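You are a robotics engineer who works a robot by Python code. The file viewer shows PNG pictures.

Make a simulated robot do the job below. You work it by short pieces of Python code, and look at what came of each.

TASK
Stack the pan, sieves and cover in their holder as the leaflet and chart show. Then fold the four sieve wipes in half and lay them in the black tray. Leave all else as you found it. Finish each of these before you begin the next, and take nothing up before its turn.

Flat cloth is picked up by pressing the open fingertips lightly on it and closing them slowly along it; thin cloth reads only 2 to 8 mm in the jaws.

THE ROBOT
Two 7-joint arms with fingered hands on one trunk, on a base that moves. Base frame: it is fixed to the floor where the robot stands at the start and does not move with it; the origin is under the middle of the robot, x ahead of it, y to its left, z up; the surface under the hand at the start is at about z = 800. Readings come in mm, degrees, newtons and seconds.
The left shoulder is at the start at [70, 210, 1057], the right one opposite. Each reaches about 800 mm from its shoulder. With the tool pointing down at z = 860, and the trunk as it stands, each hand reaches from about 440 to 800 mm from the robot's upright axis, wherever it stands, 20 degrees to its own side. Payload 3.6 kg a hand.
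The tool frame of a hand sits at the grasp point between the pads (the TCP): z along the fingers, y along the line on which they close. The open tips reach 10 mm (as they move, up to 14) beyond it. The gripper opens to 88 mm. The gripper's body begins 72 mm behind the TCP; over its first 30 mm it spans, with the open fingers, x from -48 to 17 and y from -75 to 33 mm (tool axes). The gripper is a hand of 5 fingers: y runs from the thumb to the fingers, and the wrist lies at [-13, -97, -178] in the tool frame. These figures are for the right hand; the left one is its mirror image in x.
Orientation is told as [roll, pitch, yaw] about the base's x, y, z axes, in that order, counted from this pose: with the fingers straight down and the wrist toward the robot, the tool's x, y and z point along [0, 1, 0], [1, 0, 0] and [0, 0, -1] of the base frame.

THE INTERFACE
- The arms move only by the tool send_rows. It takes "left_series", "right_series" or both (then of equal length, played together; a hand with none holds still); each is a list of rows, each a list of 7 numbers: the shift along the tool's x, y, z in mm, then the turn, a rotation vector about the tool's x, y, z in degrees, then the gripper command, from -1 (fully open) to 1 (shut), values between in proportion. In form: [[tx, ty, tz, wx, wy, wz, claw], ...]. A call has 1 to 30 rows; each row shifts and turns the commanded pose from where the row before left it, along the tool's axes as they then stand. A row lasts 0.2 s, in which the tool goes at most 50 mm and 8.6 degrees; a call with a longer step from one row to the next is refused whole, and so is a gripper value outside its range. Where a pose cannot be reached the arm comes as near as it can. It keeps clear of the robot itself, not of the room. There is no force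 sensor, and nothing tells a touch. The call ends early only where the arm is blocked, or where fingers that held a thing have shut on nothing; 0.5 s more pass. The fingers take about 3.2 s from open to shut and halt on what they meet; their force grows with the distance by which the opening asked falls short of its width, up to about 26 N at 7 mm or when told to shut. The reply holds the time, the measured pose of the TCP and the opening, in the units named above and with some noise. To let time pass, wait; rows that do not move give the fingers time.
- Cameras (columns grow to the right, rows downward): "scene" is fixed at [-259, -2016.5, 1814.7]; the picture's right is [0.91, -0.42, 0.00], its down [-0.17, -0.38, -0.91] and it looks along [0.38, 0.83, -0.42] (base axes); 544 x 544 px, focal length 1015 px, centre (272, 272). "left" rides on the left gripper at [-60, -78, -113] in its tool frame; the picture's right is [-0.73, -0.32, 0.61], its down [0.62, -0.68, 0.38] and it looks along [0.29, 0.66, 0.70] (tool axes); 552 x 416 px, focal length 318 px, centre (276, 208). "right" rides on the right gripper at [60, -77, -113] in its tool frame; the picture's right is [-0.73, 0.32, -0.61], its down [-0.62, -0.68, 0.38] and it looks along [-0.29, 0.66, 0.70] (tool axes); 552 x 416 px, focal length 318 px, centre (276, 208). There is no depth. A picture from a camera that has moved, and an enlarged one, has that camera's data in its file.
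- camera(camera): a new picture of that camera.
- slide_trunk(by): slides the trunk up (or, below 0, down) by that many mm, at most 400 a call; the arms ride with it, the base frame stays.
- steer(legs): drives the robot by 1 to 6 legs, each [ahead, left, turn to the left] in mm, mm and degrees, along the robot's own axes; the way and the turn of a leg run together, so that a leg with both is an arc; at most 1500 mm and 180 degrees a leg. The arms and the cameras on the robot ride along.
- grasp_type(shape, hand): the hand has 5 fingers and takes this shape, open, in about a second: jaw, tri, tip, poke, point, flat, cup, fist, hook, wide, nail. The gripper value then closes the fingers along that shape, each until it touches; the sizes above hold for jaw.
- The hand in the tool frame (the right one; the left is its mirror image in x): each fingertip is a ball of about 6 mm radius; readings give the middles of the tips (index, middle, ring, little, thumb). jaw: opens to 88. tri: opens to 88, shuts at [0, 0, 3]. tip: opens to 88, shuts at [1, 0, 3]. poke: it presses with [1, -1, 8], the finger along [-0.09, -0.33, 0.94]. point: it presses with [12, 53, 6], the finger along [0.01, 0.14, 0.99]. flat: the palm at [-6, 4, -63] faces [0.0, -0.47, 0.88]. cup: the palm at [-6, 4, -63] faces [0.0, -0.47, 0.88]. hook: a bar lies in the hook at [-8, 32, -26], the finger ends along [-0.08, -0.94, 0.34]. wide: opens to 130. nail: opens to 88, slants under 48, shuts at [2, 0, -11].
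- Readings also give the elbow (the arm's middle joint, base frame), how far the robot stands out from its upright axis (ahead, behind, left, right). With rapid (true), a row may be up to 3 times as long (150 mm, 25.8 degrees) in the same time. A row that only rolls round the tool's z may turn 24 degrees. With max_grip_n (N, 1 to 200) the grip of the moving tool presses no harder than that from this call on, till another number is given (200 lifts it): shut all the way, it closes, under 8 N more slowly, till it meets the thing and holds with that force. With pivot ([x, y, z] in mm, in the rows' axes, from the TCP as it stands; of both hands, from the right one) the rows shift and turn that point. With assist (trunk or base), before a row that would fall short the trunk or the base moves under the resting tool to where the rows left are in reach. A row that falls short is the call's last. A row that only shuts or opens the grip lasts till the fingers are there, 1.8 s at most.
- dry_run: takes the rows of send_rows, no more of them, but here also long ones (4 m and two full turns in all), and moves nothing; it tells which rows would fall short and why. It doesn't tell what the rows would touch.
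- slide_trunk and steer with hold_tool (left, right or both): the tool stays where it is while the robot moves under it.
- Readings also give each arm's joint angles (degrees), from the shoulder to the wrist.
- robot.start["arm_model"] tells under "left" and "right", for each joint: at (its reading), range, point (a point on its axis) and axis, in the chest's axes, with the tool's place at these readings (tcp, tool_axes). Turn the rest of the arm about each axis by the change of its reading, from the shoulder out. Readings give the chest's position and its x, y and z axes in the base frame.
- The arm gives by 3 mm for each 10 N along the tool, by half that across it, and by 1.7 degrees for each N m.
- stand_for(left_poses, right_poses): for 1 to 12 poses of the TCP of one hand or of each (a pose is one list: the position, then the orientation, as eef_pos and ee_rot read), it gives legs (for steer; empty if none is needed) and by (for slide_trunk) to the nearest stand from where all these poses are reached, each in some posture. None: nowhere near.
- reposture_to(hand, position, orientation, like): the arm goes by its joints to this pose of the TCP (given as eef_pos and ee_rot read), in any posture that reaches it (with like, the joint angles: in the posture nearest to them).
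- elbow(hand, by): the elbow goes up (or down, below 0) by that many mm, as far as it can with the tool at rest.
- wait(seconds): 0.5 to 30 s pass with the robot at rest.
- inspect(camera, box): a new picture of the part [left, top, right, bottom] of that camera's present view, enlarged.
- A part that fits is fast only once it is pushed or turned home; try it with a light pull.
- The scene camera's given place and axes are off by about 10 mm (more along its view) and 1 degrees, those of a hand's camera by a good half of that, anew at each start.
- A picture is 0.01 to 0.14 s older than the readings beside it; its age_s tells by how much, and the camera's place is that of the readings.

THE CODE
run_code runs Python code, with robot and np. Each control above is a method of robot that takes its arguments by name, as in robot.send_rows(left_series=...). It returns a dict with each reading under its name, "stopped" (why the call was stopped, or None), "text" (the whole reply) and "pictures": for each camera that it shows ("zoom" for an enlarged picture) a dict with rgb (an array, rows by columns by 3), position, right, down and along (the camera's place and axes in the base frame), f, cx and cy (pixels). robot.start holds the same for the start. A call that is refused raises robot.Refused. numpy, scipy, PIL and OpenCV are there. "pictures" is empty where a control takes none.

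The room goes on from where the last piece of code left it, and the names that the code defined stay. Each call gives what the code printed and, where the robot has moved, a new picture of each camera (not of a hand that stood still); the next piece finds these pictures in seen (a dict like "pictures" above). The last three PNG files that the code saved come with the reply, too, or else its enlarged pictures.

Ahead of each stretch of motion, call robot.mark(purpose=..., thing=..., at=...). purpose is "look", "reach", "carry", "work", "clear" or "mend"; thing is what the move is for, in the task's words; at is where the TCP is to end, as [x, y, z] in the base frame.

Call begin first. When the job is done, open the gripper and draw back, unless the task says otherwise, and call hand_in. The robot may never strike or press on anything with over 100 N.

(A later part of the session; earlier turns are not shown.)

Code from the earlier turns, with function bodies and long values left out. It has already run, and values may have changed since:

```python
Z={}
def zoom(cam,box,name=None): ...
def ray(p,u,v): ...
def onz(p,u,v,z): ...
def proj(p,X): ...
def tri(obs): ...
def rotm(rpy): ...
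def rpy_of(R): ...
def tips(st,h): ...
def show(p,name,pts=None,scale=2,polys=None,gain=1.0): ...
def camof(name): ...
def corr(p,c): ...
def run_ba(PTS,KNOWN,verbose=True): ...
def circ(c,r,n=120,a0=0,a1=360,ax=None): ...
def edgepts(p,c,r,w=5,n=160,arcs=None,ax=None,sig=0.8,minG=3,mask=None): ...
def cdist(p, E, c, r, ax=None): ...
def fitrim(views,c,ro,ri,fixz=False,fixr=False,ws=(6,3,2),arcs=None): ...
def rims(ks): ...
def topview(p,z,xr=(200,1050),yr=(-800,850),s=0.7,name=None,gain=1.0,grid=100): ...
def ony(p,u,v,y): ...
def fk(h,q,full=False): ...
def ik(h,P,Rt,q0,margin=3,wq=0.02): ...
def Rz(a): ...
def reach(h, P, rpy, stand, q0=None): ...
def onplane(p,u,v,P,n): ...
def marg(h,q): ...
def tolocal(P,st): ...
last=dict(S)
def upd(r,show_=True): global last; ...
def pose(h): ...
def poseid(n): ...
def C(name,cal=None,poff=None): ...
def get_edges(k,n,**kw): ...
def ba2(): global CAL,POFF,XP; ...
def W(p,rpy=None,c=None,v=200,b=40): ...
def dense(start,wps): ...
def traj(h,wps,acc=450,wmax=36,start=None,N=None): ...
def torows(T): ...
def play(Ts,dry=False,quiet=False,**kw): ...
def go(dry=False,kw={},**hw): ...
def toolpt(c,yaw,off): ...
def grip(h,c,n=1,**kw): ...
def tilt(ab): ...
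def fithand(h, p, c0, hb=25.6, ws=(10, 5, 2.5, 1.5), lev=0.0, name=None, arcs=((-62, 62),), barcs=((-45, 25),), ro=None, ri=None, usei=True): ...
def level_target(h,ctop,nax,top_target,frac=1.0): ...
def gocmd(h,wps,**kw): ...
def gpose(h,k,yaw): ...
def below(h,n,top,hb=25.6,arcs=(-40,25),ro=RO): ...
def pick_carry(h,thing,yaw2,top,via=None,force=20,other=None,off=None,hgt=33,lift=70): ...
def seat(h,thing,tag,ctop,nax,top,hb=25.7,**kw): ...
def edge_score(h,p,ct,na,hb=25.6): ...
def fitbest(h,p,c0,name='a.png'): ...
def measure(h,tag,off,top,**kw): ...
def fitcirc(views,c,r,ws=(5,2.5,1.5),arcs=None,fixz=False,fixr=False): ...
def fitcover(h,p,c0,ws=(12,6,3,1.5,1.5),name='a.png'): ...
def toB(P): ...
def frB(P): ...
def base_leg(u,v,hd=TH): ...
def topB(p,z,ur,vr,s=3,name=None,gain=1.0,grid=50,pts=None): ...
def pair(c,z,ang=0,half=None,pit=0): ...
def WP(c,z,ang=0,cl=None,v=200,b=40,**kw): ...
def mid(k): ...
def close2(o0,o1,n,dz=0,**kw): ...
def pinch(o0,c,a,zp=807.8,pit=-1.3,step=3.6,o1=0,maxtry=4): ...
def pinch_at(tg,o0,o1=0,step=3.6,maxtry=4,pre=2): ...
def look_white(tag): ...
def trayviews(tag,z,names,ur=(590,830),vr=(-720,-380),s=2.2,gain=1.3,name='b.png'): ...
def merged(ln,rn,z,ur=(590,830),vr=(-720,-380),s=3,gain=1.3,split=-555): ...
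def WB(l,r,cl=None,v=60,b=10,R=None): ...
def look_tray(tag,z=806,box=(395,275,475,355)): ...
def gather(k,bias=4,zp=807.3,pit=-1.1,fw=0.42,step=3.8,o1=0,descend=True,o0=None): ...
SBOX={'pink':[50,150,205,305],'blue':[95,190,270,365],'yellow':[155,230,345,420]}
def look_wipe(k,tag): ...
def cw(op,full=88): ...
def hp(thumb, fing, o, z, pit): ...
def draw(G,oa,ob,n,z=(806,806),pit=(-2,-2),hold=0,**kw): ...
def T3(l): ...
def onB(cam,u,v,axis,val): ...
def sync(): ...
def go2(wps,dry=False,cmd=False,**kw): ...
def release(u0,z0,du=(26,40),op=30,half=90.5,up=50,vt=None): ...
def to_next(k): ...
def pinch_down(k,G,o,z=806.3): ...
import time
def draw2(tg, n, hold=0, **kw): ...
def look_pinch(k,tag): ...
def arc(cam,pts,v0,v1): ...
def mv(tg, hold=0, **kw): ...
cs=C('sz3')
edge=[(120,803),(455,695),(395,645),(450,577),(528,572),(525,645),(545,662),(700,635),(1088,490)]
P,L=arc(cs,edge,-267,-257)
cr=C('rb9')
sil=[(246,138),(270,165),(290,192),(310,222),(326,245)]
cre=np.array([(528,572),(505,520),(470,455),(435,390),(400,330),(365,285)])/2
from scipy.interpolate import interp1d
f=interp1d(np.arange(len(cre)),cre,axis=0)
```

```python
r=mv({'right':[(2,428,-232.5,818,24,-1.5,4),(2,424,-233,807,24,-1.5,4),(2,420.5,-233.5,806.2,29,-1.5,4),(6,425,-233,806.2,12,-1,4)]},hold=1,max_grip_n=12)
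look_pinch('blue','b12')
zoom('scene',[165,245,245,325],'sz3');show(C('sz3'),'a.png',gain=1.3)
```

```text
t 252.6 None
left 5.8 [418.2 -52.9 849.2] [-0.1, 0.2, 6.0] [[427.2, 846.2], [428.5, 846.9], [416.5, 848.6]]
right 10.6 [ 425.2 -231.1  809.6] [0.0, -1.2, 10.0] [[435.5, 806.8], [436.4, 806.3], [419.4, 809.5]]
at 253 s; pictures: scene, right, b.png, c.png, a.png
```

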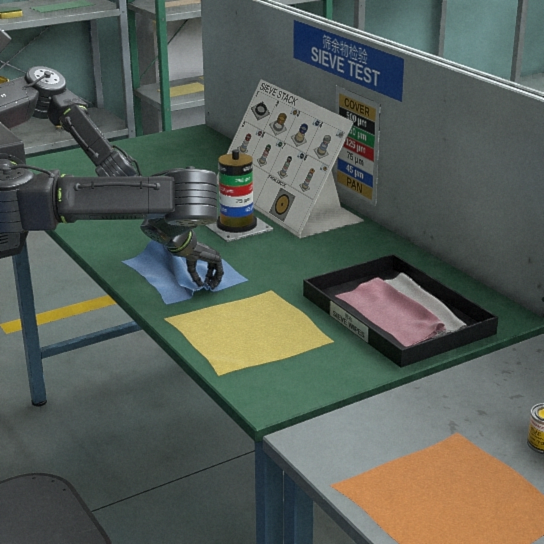

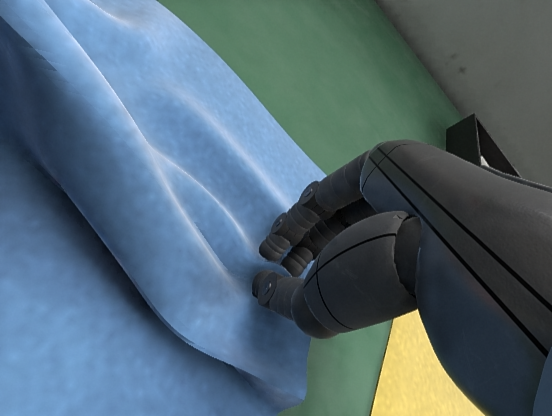

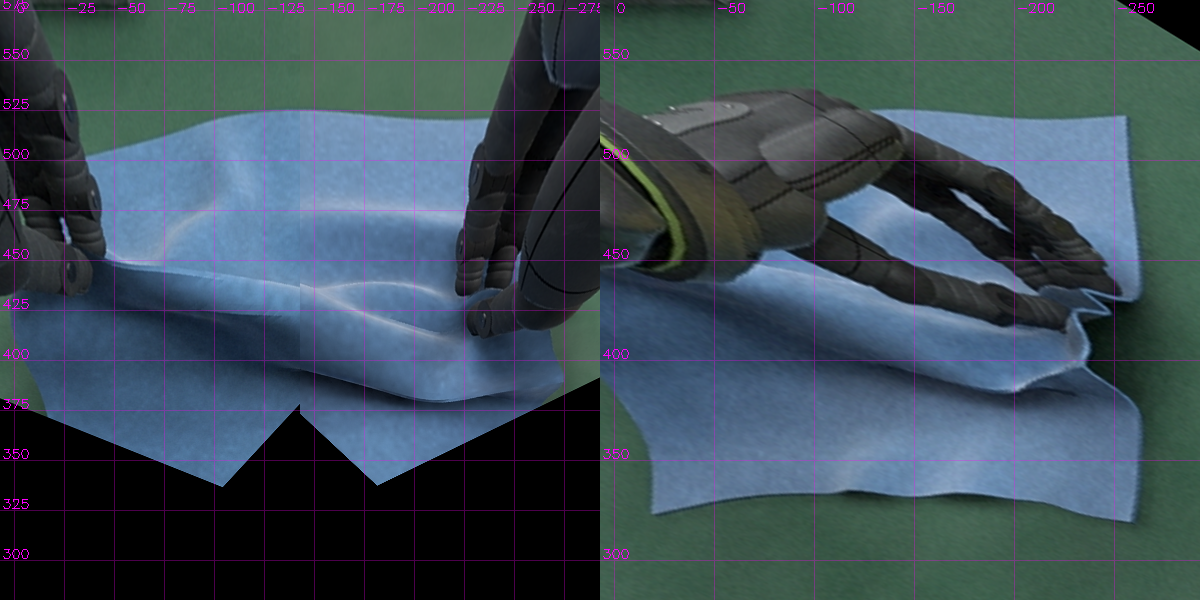

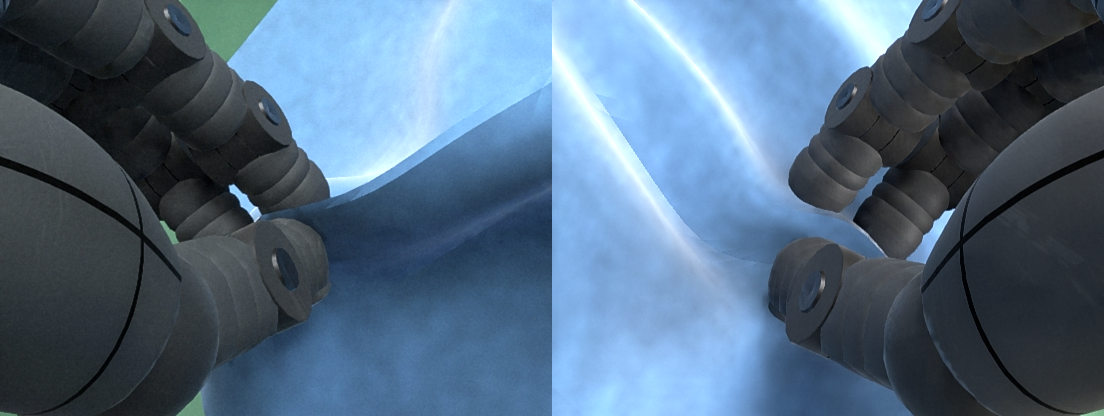

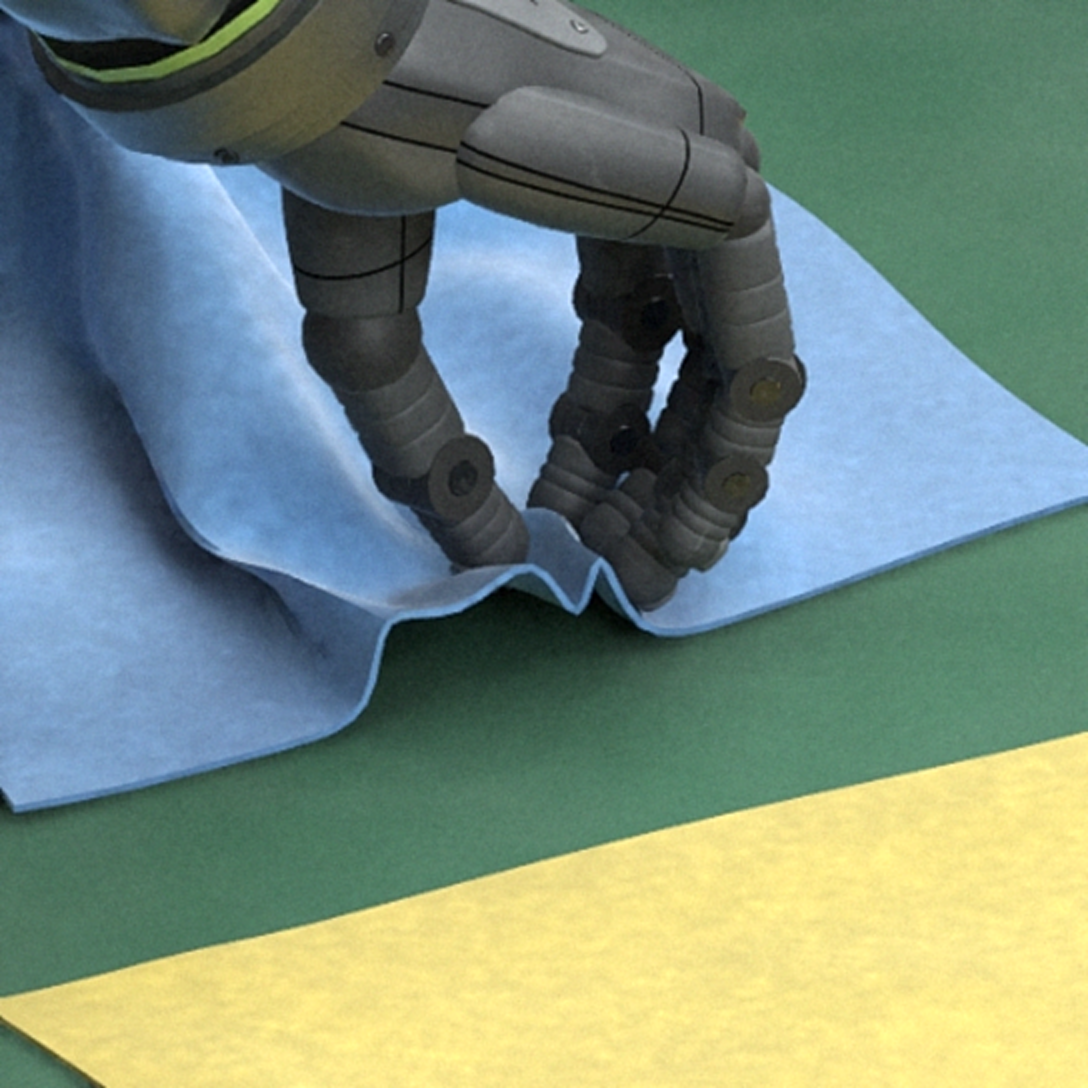

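```python
r=mv({'right':[(4,428,-233,806.6,0,-1,4)]},hold=3,max_grip_n=12)
zoom('right',[202,190,342,330],'rz1');show(C('rz1'),'c.png',gain=1.3)
if not r['stopped']:
    robot.mark(purpose='work',thing='blue sieve wipe',at=frB([422,-233,850]).tolist())
    r=mv({'right':[(2,428,-233,816,0,-.5,4),(4,421,-233,850,0,0,0)]})
time.sleep(.5);look_wipe('blue','b13')
```

```text
t 255.0 None
left 5.8 [418.2 -53.  849.3] [-0.1, 0.2, 6.0] [[427.2, 846.3], [428.4, 847.0], [416.5, 848.7]]
right 6.6 [ 427.5 -231.2  809.4] [0.0, -1.1, 10.1] [[435.0, 807.4], [435.3, 807.6], [424.5, 808.1]]
t 256.8 None
left 5.6 [418.5 -53.  849.1] [-0.1, 0.2, 6.0] [[427.5, 846.1], [428.7, 846.8], [416.8, 848.5]]
right 6.0 [ 421.1 -231.5  850.8] [-0.4, -0.1, 6.1] [[429.0, 848.6], [428.3, 849.0], [418.7, 850.7]]
at 257 s; pictures: scene, right, c.png, a.png, b.png
```

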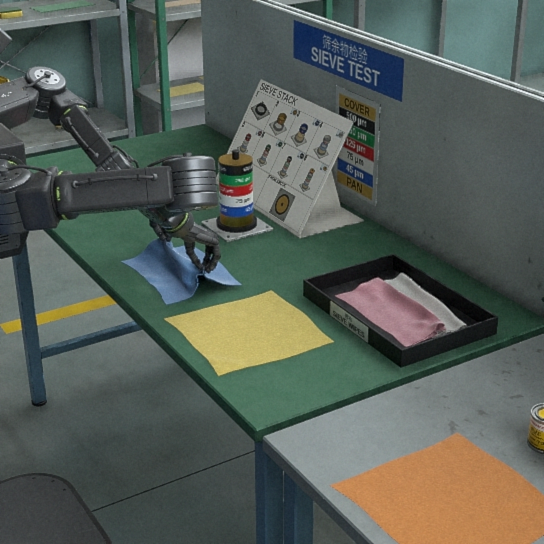

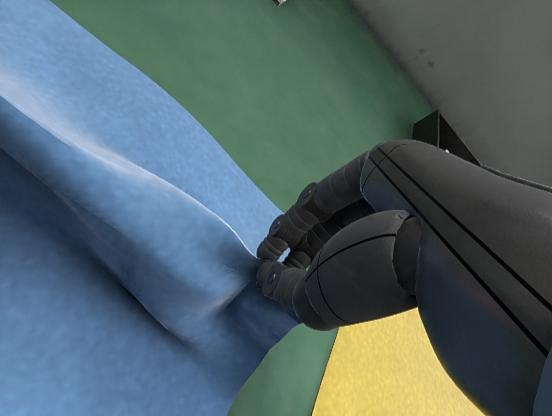

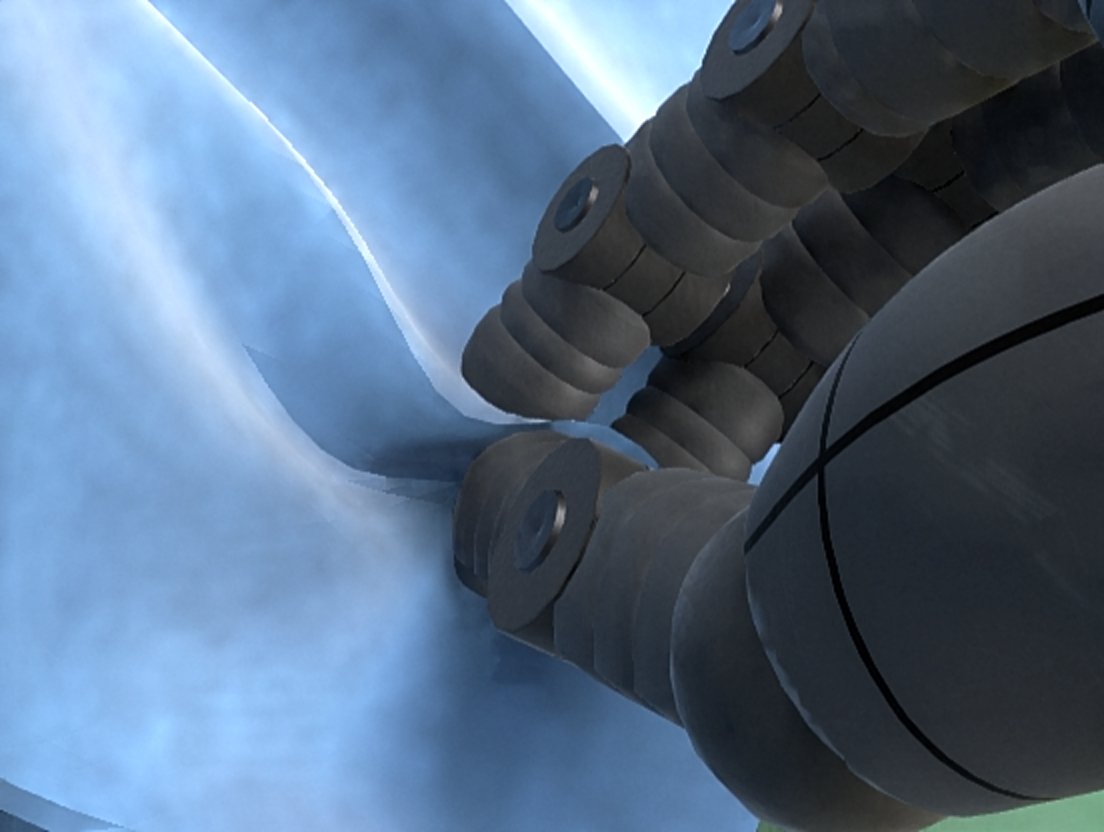

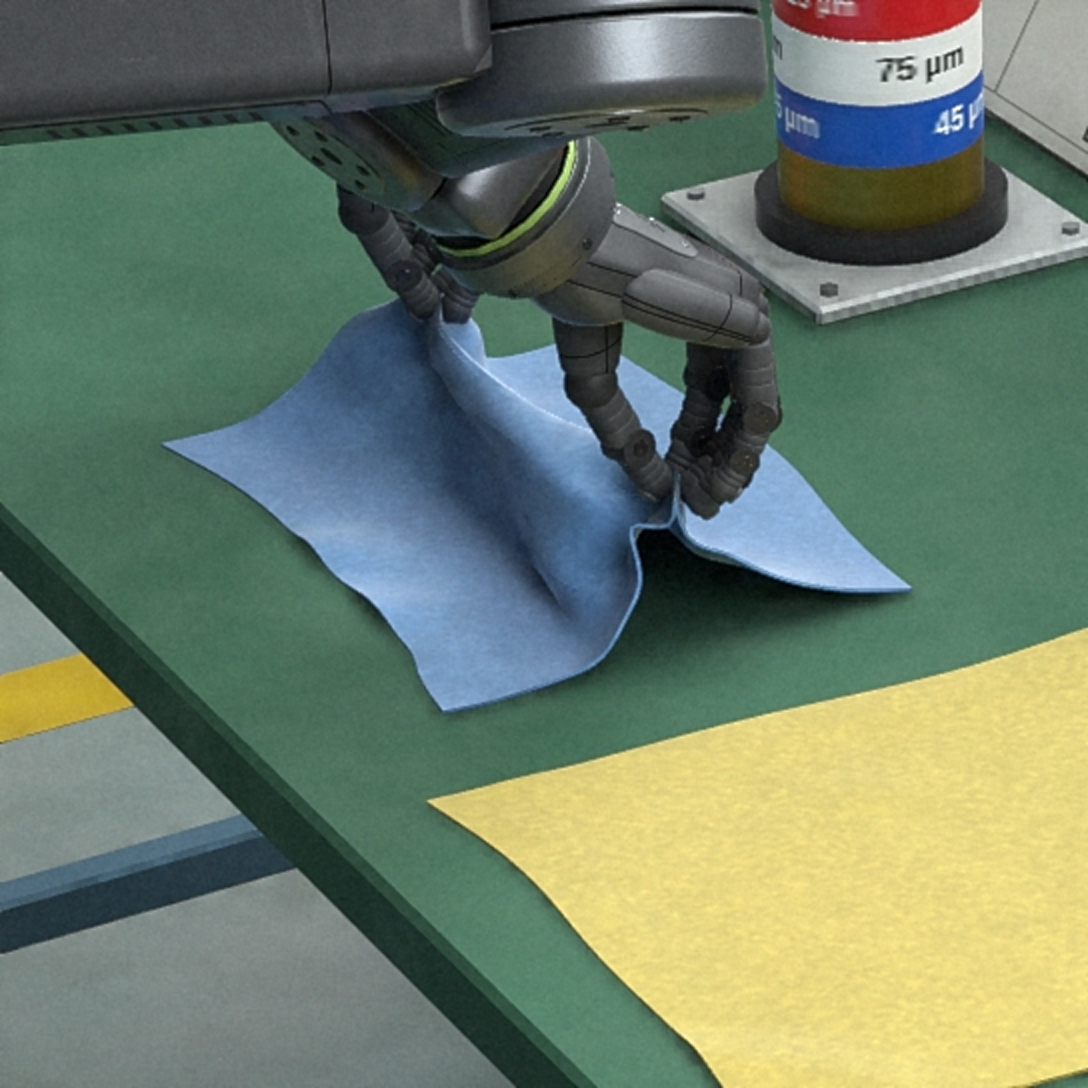

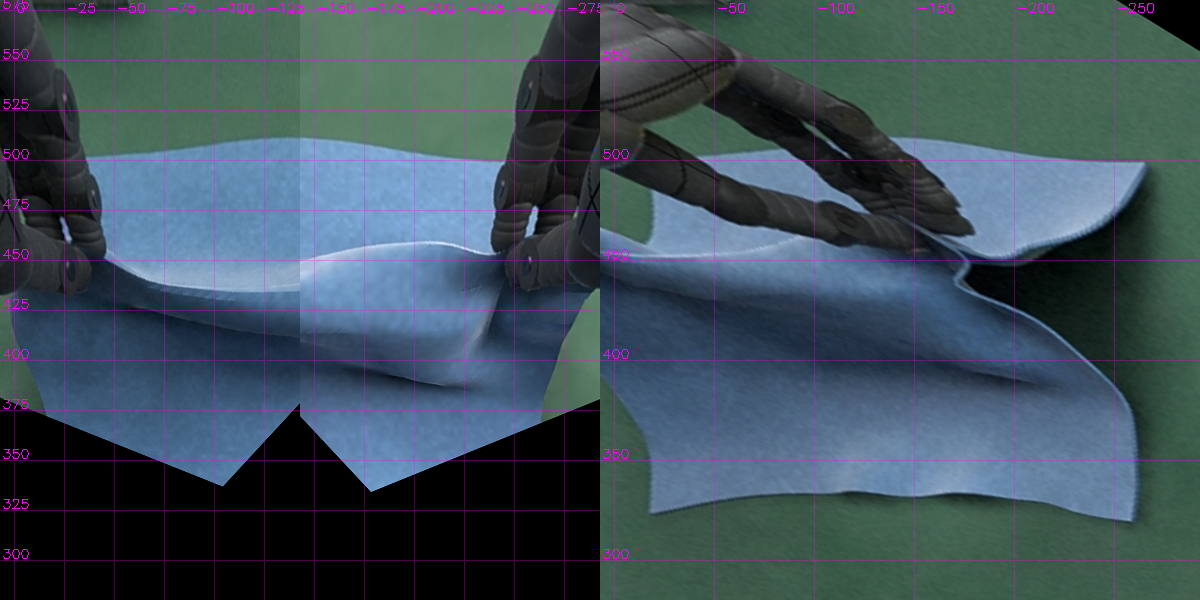

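```python
robot.mark(purpose='work',thing='blue sieve wipe',at=frB([420,-143,990]).tolist())
sync()
wps=[WP([420,-142.3],990,0,1,100,half=89.5)]
r=go2(wps,dry=True,acc=200);assert 'every row is in reach' in r['text']
r=go2(wps,acc=200)
time.sleep(.8)
for h in('left','right'): Z[h[0]+'b14']=robot.camera(camera=h)['pictures'][h]
zoom('scene',[110,150,270,310],'sb14');show(C('sb14'),'a.png',gain=1.3)
```

```text
dry 10 every row is in reach
left fingertips at the last pose, as now bent (base frame): [[432.0, -13.0, 987.0], [432.0, 1.0, 988.0], [425.0, 15.0, 990.0], [426.0, 27.0, 1000.0], [422.0, -9.0, 990.0]]
right fingertips at the last pose, as now bent (base frame): [[449.0, -181.0, 988.0], [449.0, -196.0, 988.0], [448.0, -211.0, 990.0], [450.0, -223.0, 999.0], [438.0, -188.0, 990.0]]
t 259.3 stopped None
  left [422.3, -9.0, 989.4] [-0.1, 0.2, 6.1] w 5.6 q [116.8, 36.2, -115.0, 121.6, 65.4, -68.9, 92.0]
  right [442.0, -188.5, 989.5] [0.3, 0.1, 5.6] w 6.0 q [115.2, 37.1, -113.3, 121.7, 64.7, -70.1, 91.5]
  base [-58.6, -148.3, 6.0] chest [-56.3, -149.1, 1143.0]
at 260 s; pictures: scene, right, left, a.png
```

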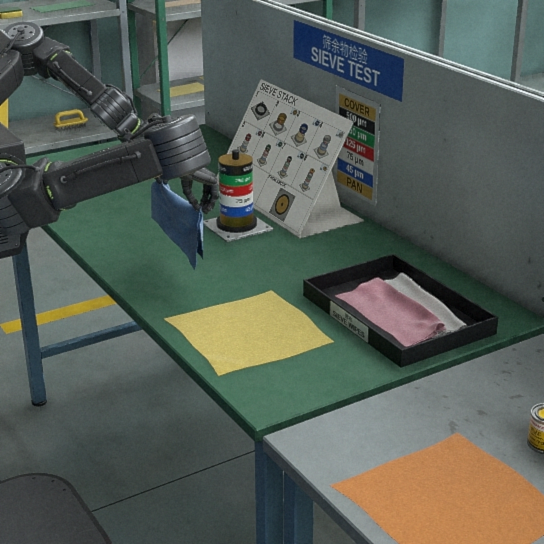

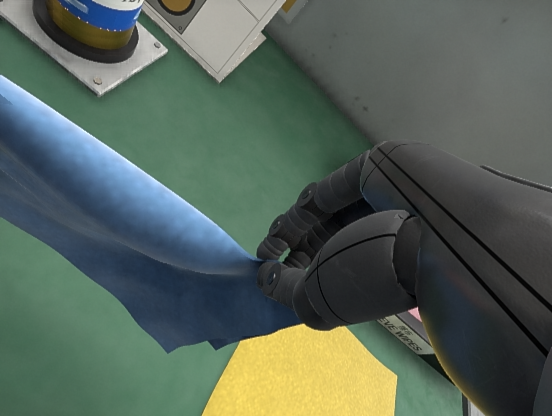

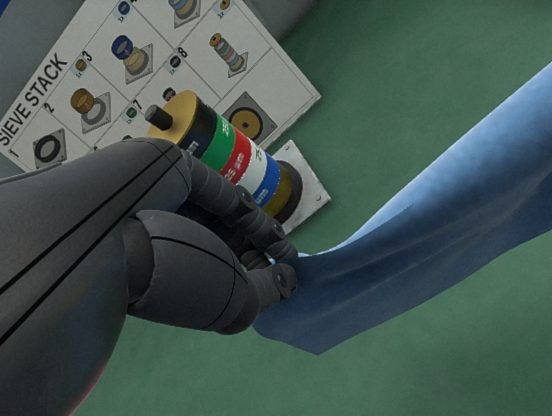

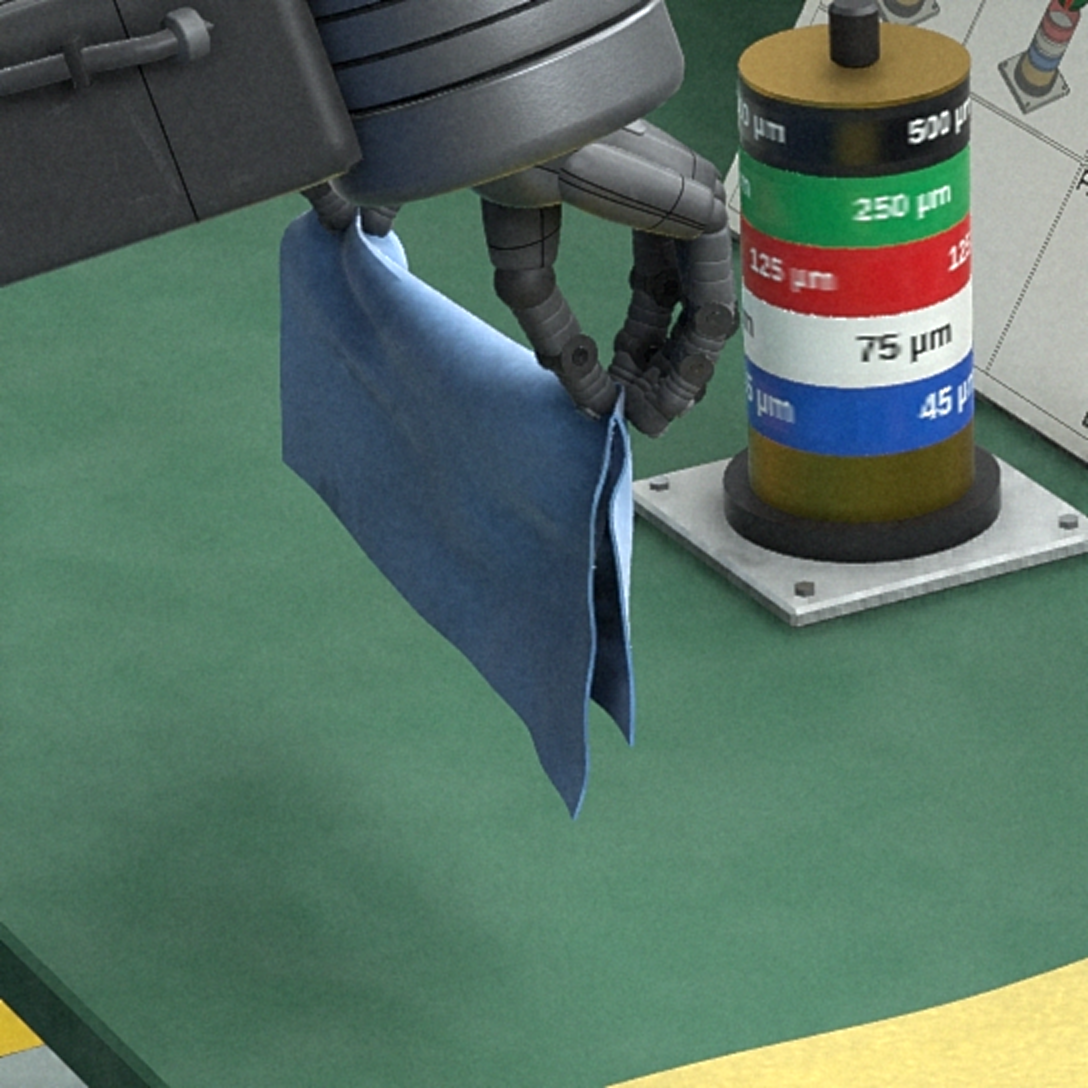

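```python
cs=C('sb14')
for nm,l in (('near R',[(cs,575/2,819/2),(C('rb14'),168,353)]),('far R',[(cs,632/2,745/2),(C('rb14'),217,350)]),('near L',[(cs,283/2,460/2),(C('lb14'),319,355)])):
    x,e=tri(l);print(nm,toB(x).round(1),e)
zoom('left',[230,230,430,380],'lz1');show(C('lz1'),'a.png',gain=2.2)
```

```text
near R [ 395.5 -245.9  855.3] [0.1 0.1]
far R [ 406.  -266.5  886.8] [0. 0.]
near L [413.5  -2.2 883.3] [0.2 0.2]
at 260 s; pictures: a.png
```

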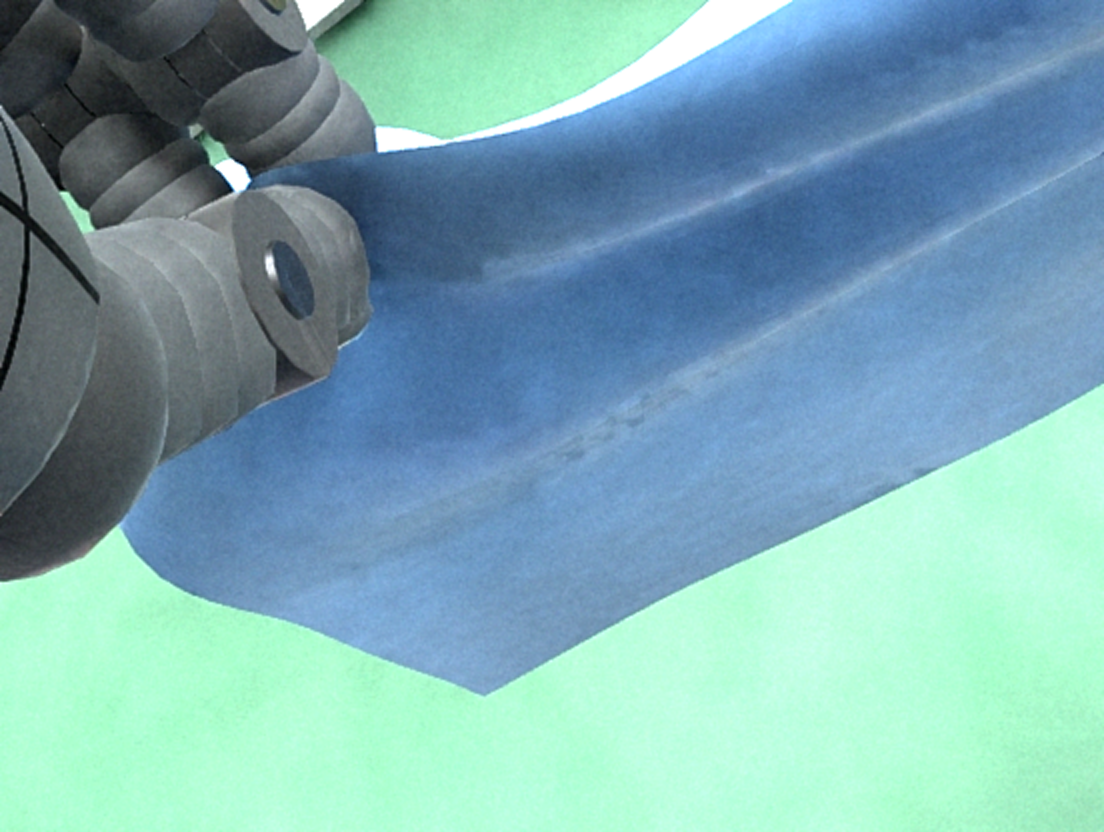

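```python
robot.mark(purpose='mend',thing='blue sieve wipe',at=frB([488,-232,811]).tolist())
kw=dict(half=89.5);vc=-142.3
wps=[WP([392,vc],945,0,1,110,15,**kw),WP([396,vc],903,0,1,80,15,**kw),WP([440,vc],862,0,1,80,15,**kw),WB([476,-52.8,836],[476,-231.8,828],1,70,8),WB([486,-52.8,830],[488,-231.8,812],1,45,0)]
r=go2(wps,dry=True,cmd=True,acc=250);assert 'every row is in reach' in r['text']
r=go2(wps,cmd=True,acc=250)
time.sleep(.5);look_wipe('blue','b15')
zoom('scene',[175,235,265,325],'sz3');show(C('sz3'),'c.png',gain=1.3)
```

```text
dry 17 every row is in reach
left fingertips at the last pose, as now bent (base frame): [[498.0, -6.0, 827.0], [498.0, 8.0, 828.0], [492.0, 21.0, 830.0], [492.0, 33.0, 840.0], [488.0, -2.0, 830.0]]
right fingertips at the last pose, as now bent (base frame): [[516.0, -173.0, 810.0], [517.0, -188.0, 810.0], [515.0, -203.0, 812.0], [518.0, -216.0, 822.0], [506.0, -180.0, 812.0]]
t 263.8 stopped None
  left [488.9, -2.7, 830.4] [0.0, -0.2, 5.9] w 5.6 q [96.6, 27.4, -123.3, 101.0, 45.8, -55.2, 96.6]
  right [509.1, -180.3, 811.7] [0.3, 0.2, 5.6] w 6.0 q [93.0, 27.5, -122.1, 98.7, 43.8, -54.8, 96.4]
  base [-58.6, -148.3, 6.0] chest [-55.7, -149.0, 1141.3]
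at 264 s; pictures: scene, right, left, a.png, b.png, c.png
```

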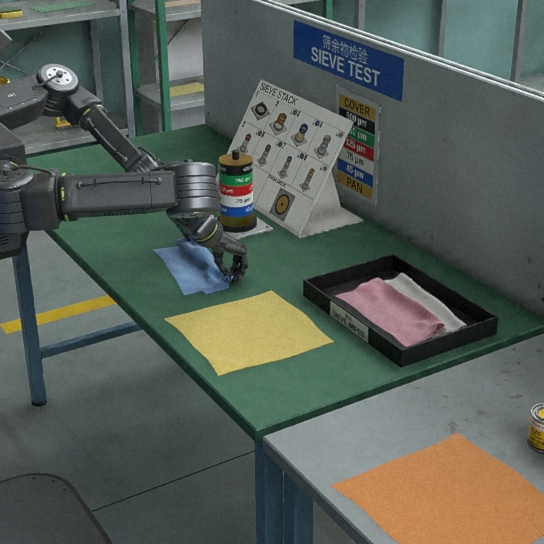

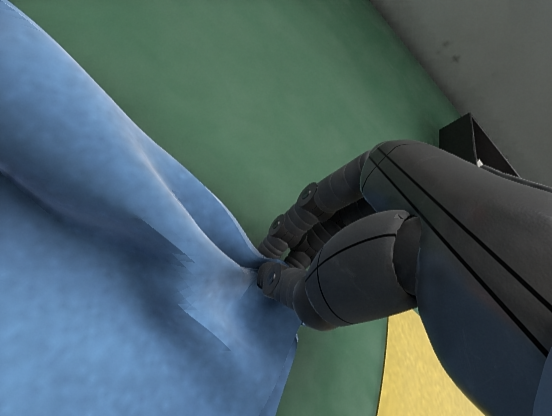

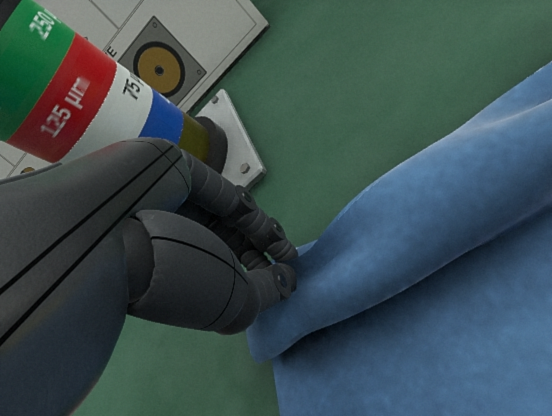

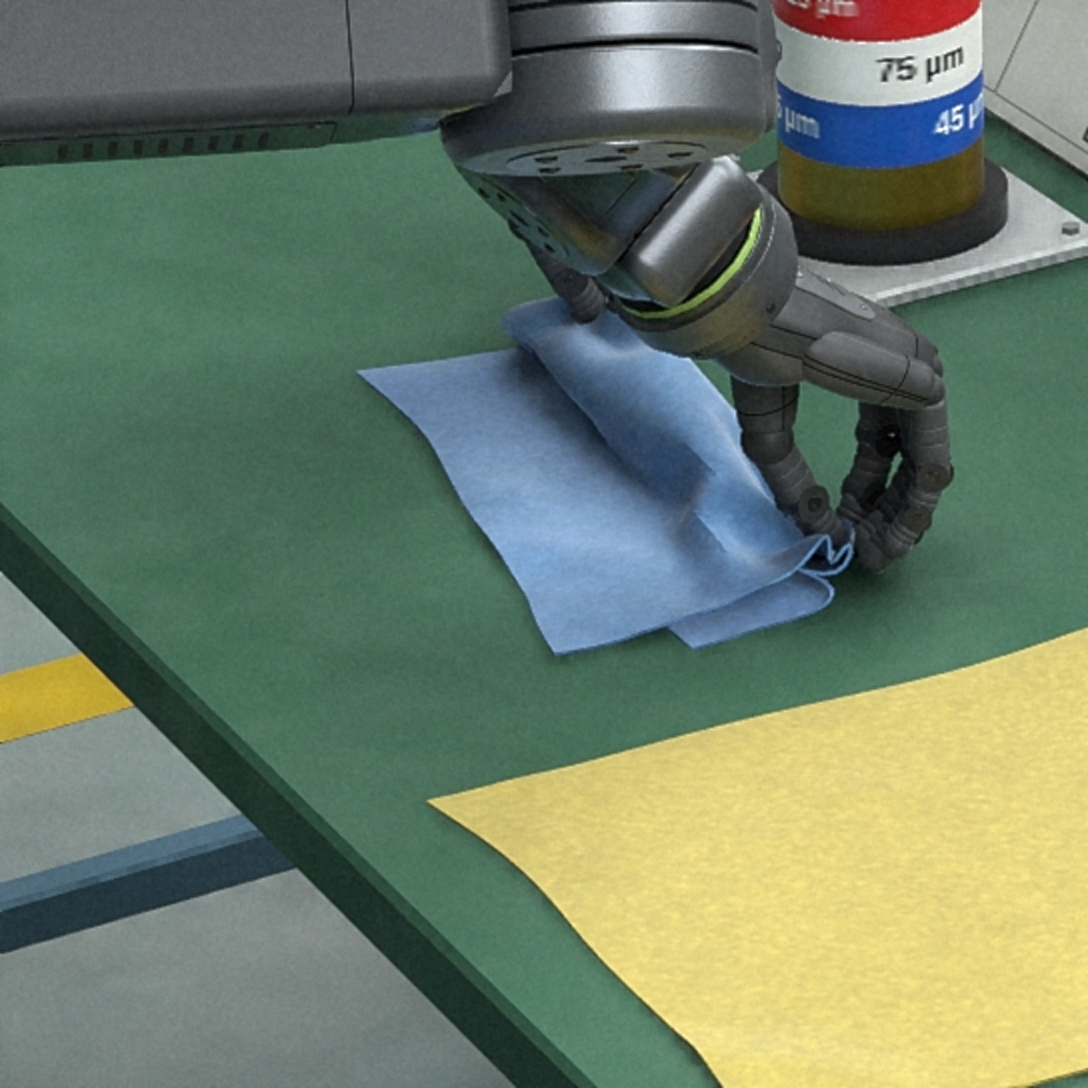

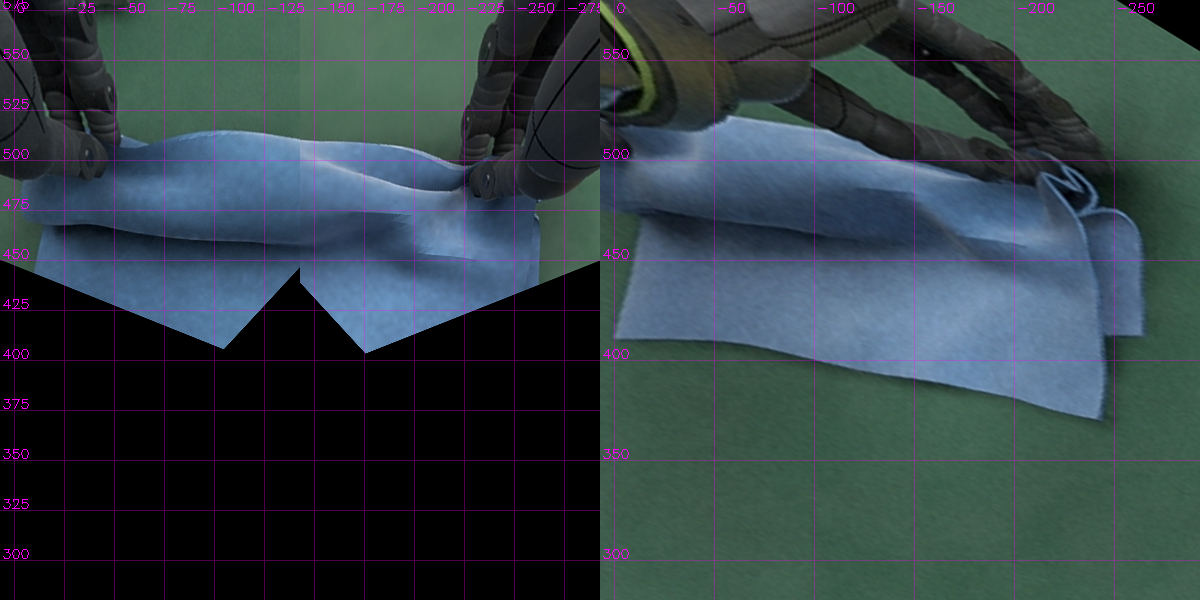

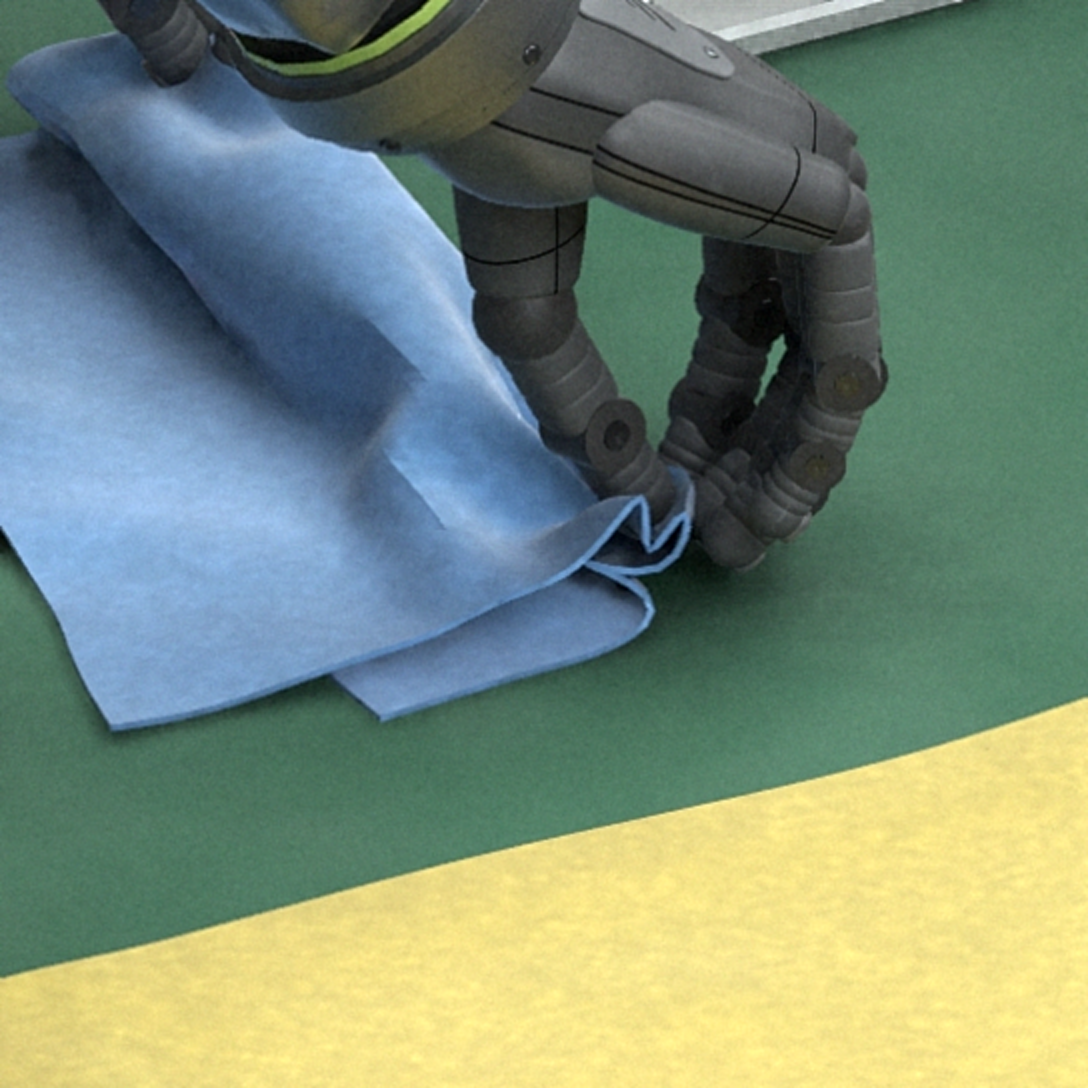

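```python
r=mv({'left':[(5,508,-53.5,830,0,0,0)],'right':[(5,520,-230.5,813,0,0,0),(6,504,-230.5,815,32,-1,0)]},hold=1,max_grip_n=12)
SBOX['blue']=[120,185,280,345]
time.sleep(.5);look_wipe('blue','b16')
zoom('scene',[185,230,275,320],'sz3');show(C('sz3'),'a.png',gain=1.3)
zoom('right',[172,160,372,360],'rz1');show(C('rz1'),'c.png',gain=1.3)
```

```text
t 266.6 None
left 5.6 [508.3 -53.1 830.8] [0.0, -0.2, 5.9] [[517.3, 827.8], [518.6, 828.6], [506.6, 830.2]]
right 29.8 [ 503.8 -230.6  814.7] [0.3, -0.8, 5.6] [[525.9, 810.9], [525.5, 811.9], [480.7, 811.6]]
at 267 s; pictures: scene, right, left, b.png, a.png, c.png
```

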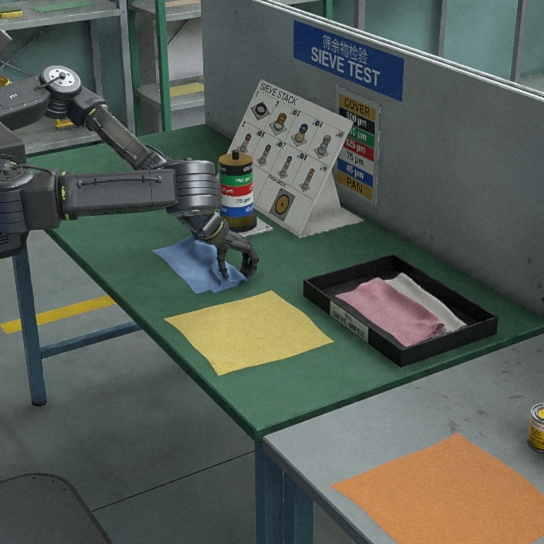

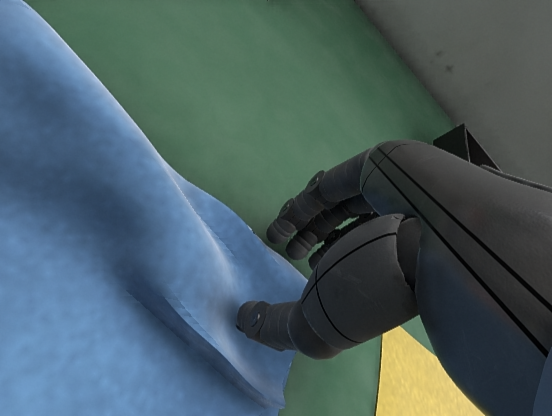

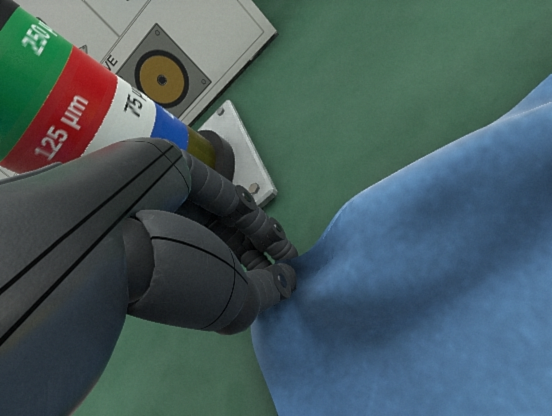

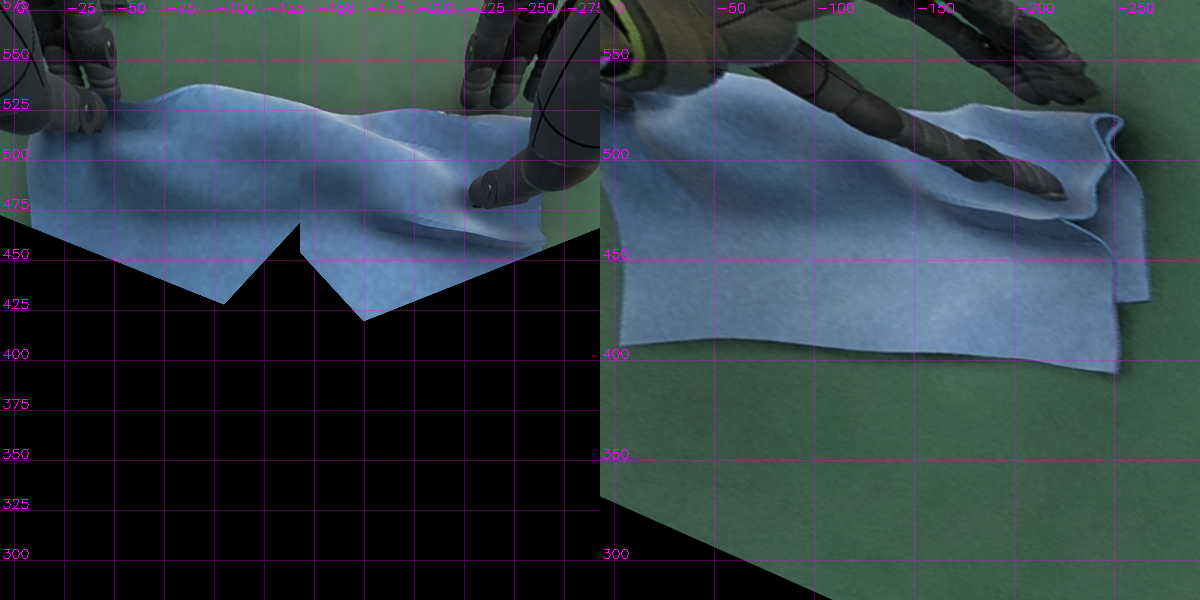

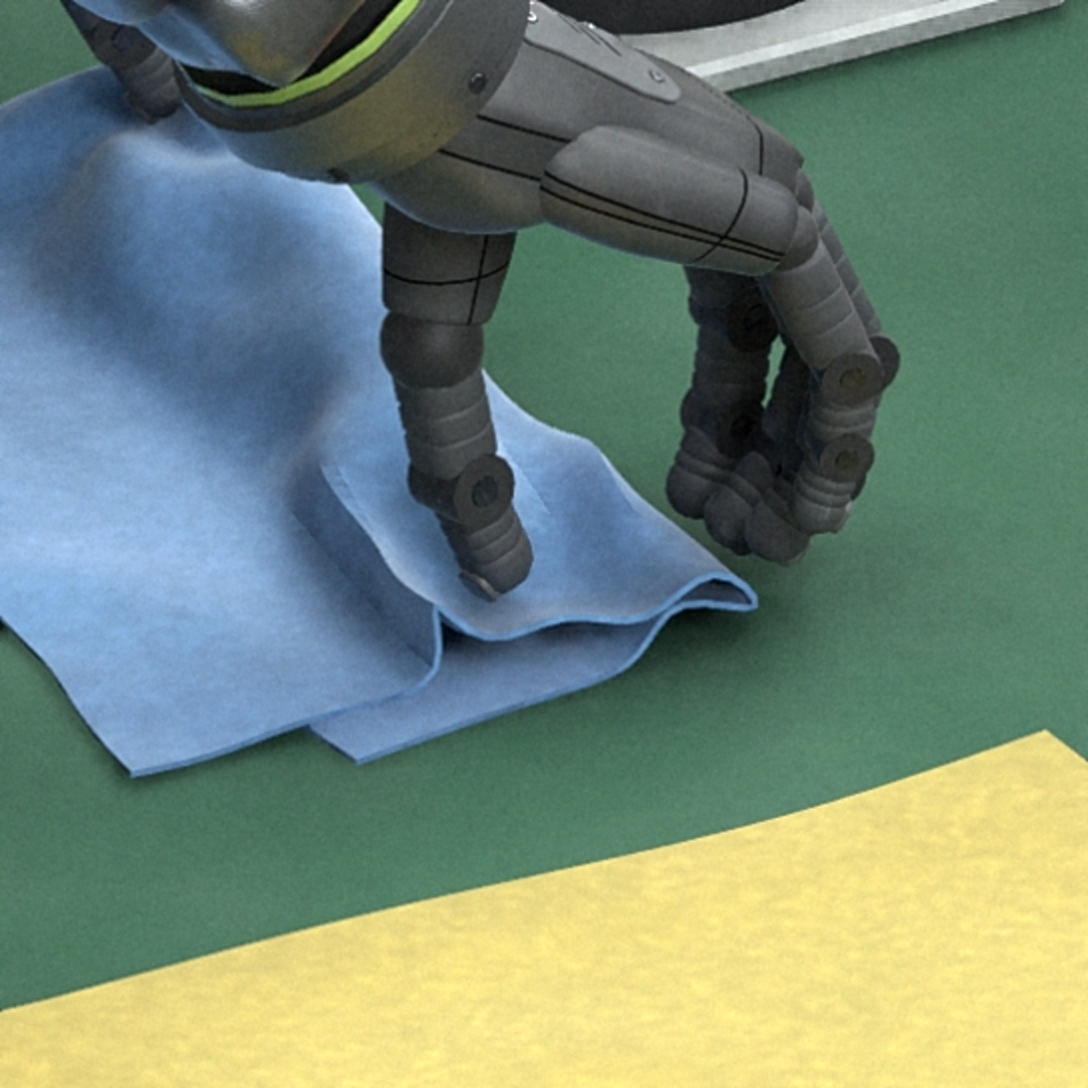

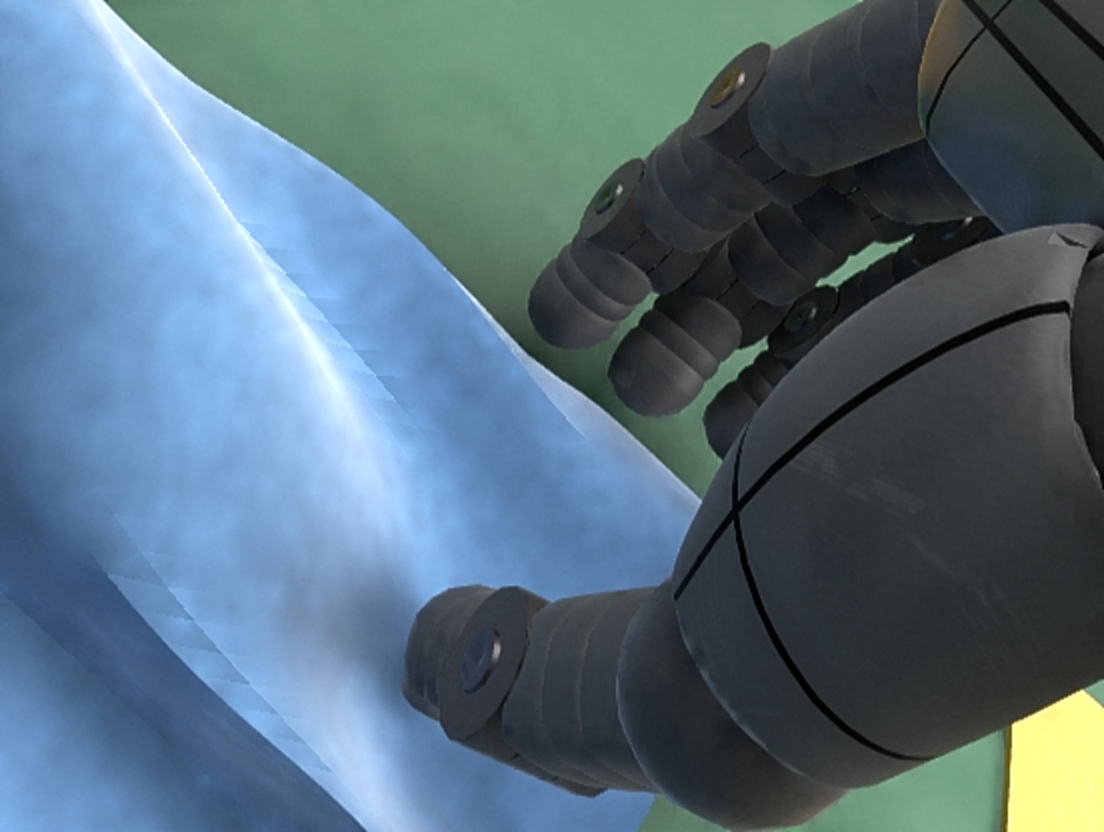

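```python
cs=C('sz3')
top=[(132,774),(310,725),(410,690),(436,665),(437,608),(470,632),(500,640),(560,622),(620,621),(665,608),(700,578),(730,576),(756,603)]
P,L=arc(cs,top,-251,-258);print(np.c_[P,np.r_[0,np.cumsum(np.linalg.norm(np.diff(P,axis=0),axis=1))].round()])
low=[(358,763),(520,705),(615,675),(645,650),(665,615),(700,603),(756,607)]
P,L=arc(cs,low,-267,-259);print(np.c_[P,np.r_[0,np.cumsum(np.linalg.norm(np.diff(P,axis=0),axis=1))].round()])
print(toB(tips(last,'right')).round(1))
```

```text
[[ 393.6 -251.   801.4    0. ]
 [ 429.2 -251.6  801.5   36. ]
 [ 449.3 -252.2  803.2   56. ]
 [ 454.5 -252.8  807.    62. ]
 [ 454.7 -253.3  818.7   74. ]
 [ 461.  -253.9  812.4   83. ]
 [ 466.7 -254.5  809.5   89. ]
 [ 478.8 -255.1  810.   101. ]
 [ 490.8 -255.7  807.2  114. ]
 [ 499.9 -256.2  807.6  123. ]
 [ 507.  -256.8  812.   131. ]
 [ 512.9 -257.4  811.   137. ]
 [ 517.9 -258.   804.4  146. ]]
[[ 430.5 -267.   800.3    0. ]
 [ 464.3 -265.7  801.9   34. ]
 [ 484.7 -264.3  801.7   54. ]
 [ 491.7 -263.   804.2   62. ]
 [ 496.8 -261.7  809.3   69. ]
 [ 504.9 -260.3  809.    77. ]
 [ 517.3 -259.   804.2   91. ]]
[[ 525.9 -225.1  810.9]
 [ 525.5 -239.7  811.9]
 [ 526.1 -254.1  814.4]
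 [ 527.6 -267.3  824.1]
 [ 480.7 -230.   811.6]]
at 267 s; pictures: none, as the robot has not moved
```

```python
r=mv({'right':[(2,501,-230.5,824,28,-1,0),(2,494.5,-230.5,822,25,-1,0),(3,494.5,-230.5,807.4,25,-1,0),(6,501,-230.5,807.2,10,-1,0)]},hold=1,max_grip_n=12)
time.sleep(.5);look_wipe('blue','b17')
zoom('scene',[185,230,275,320],'sz3');show(C('sz3'),'a.png',gain=1.3)
zoom('right',[172,160,372,360],'rz1');show(C('rz1'),'c.png',gain=1.3)
```

```text
t 269.7 None
left 5.6 [508.  -53.6 830.8] [0.0, -0.3, 5.9] [[517.0, 827.8], [518.3, 828.7], [506.3, 830.2]]
right 12.6 [ 500.7 -229.9  809.2] [0.3, -1.2, 5.7] [[509.7, 808.1], [511.6, 806.6], [497.1, 809.3]]
at 270 s; pictures: scene, right, b.png, a.png, c.png
```

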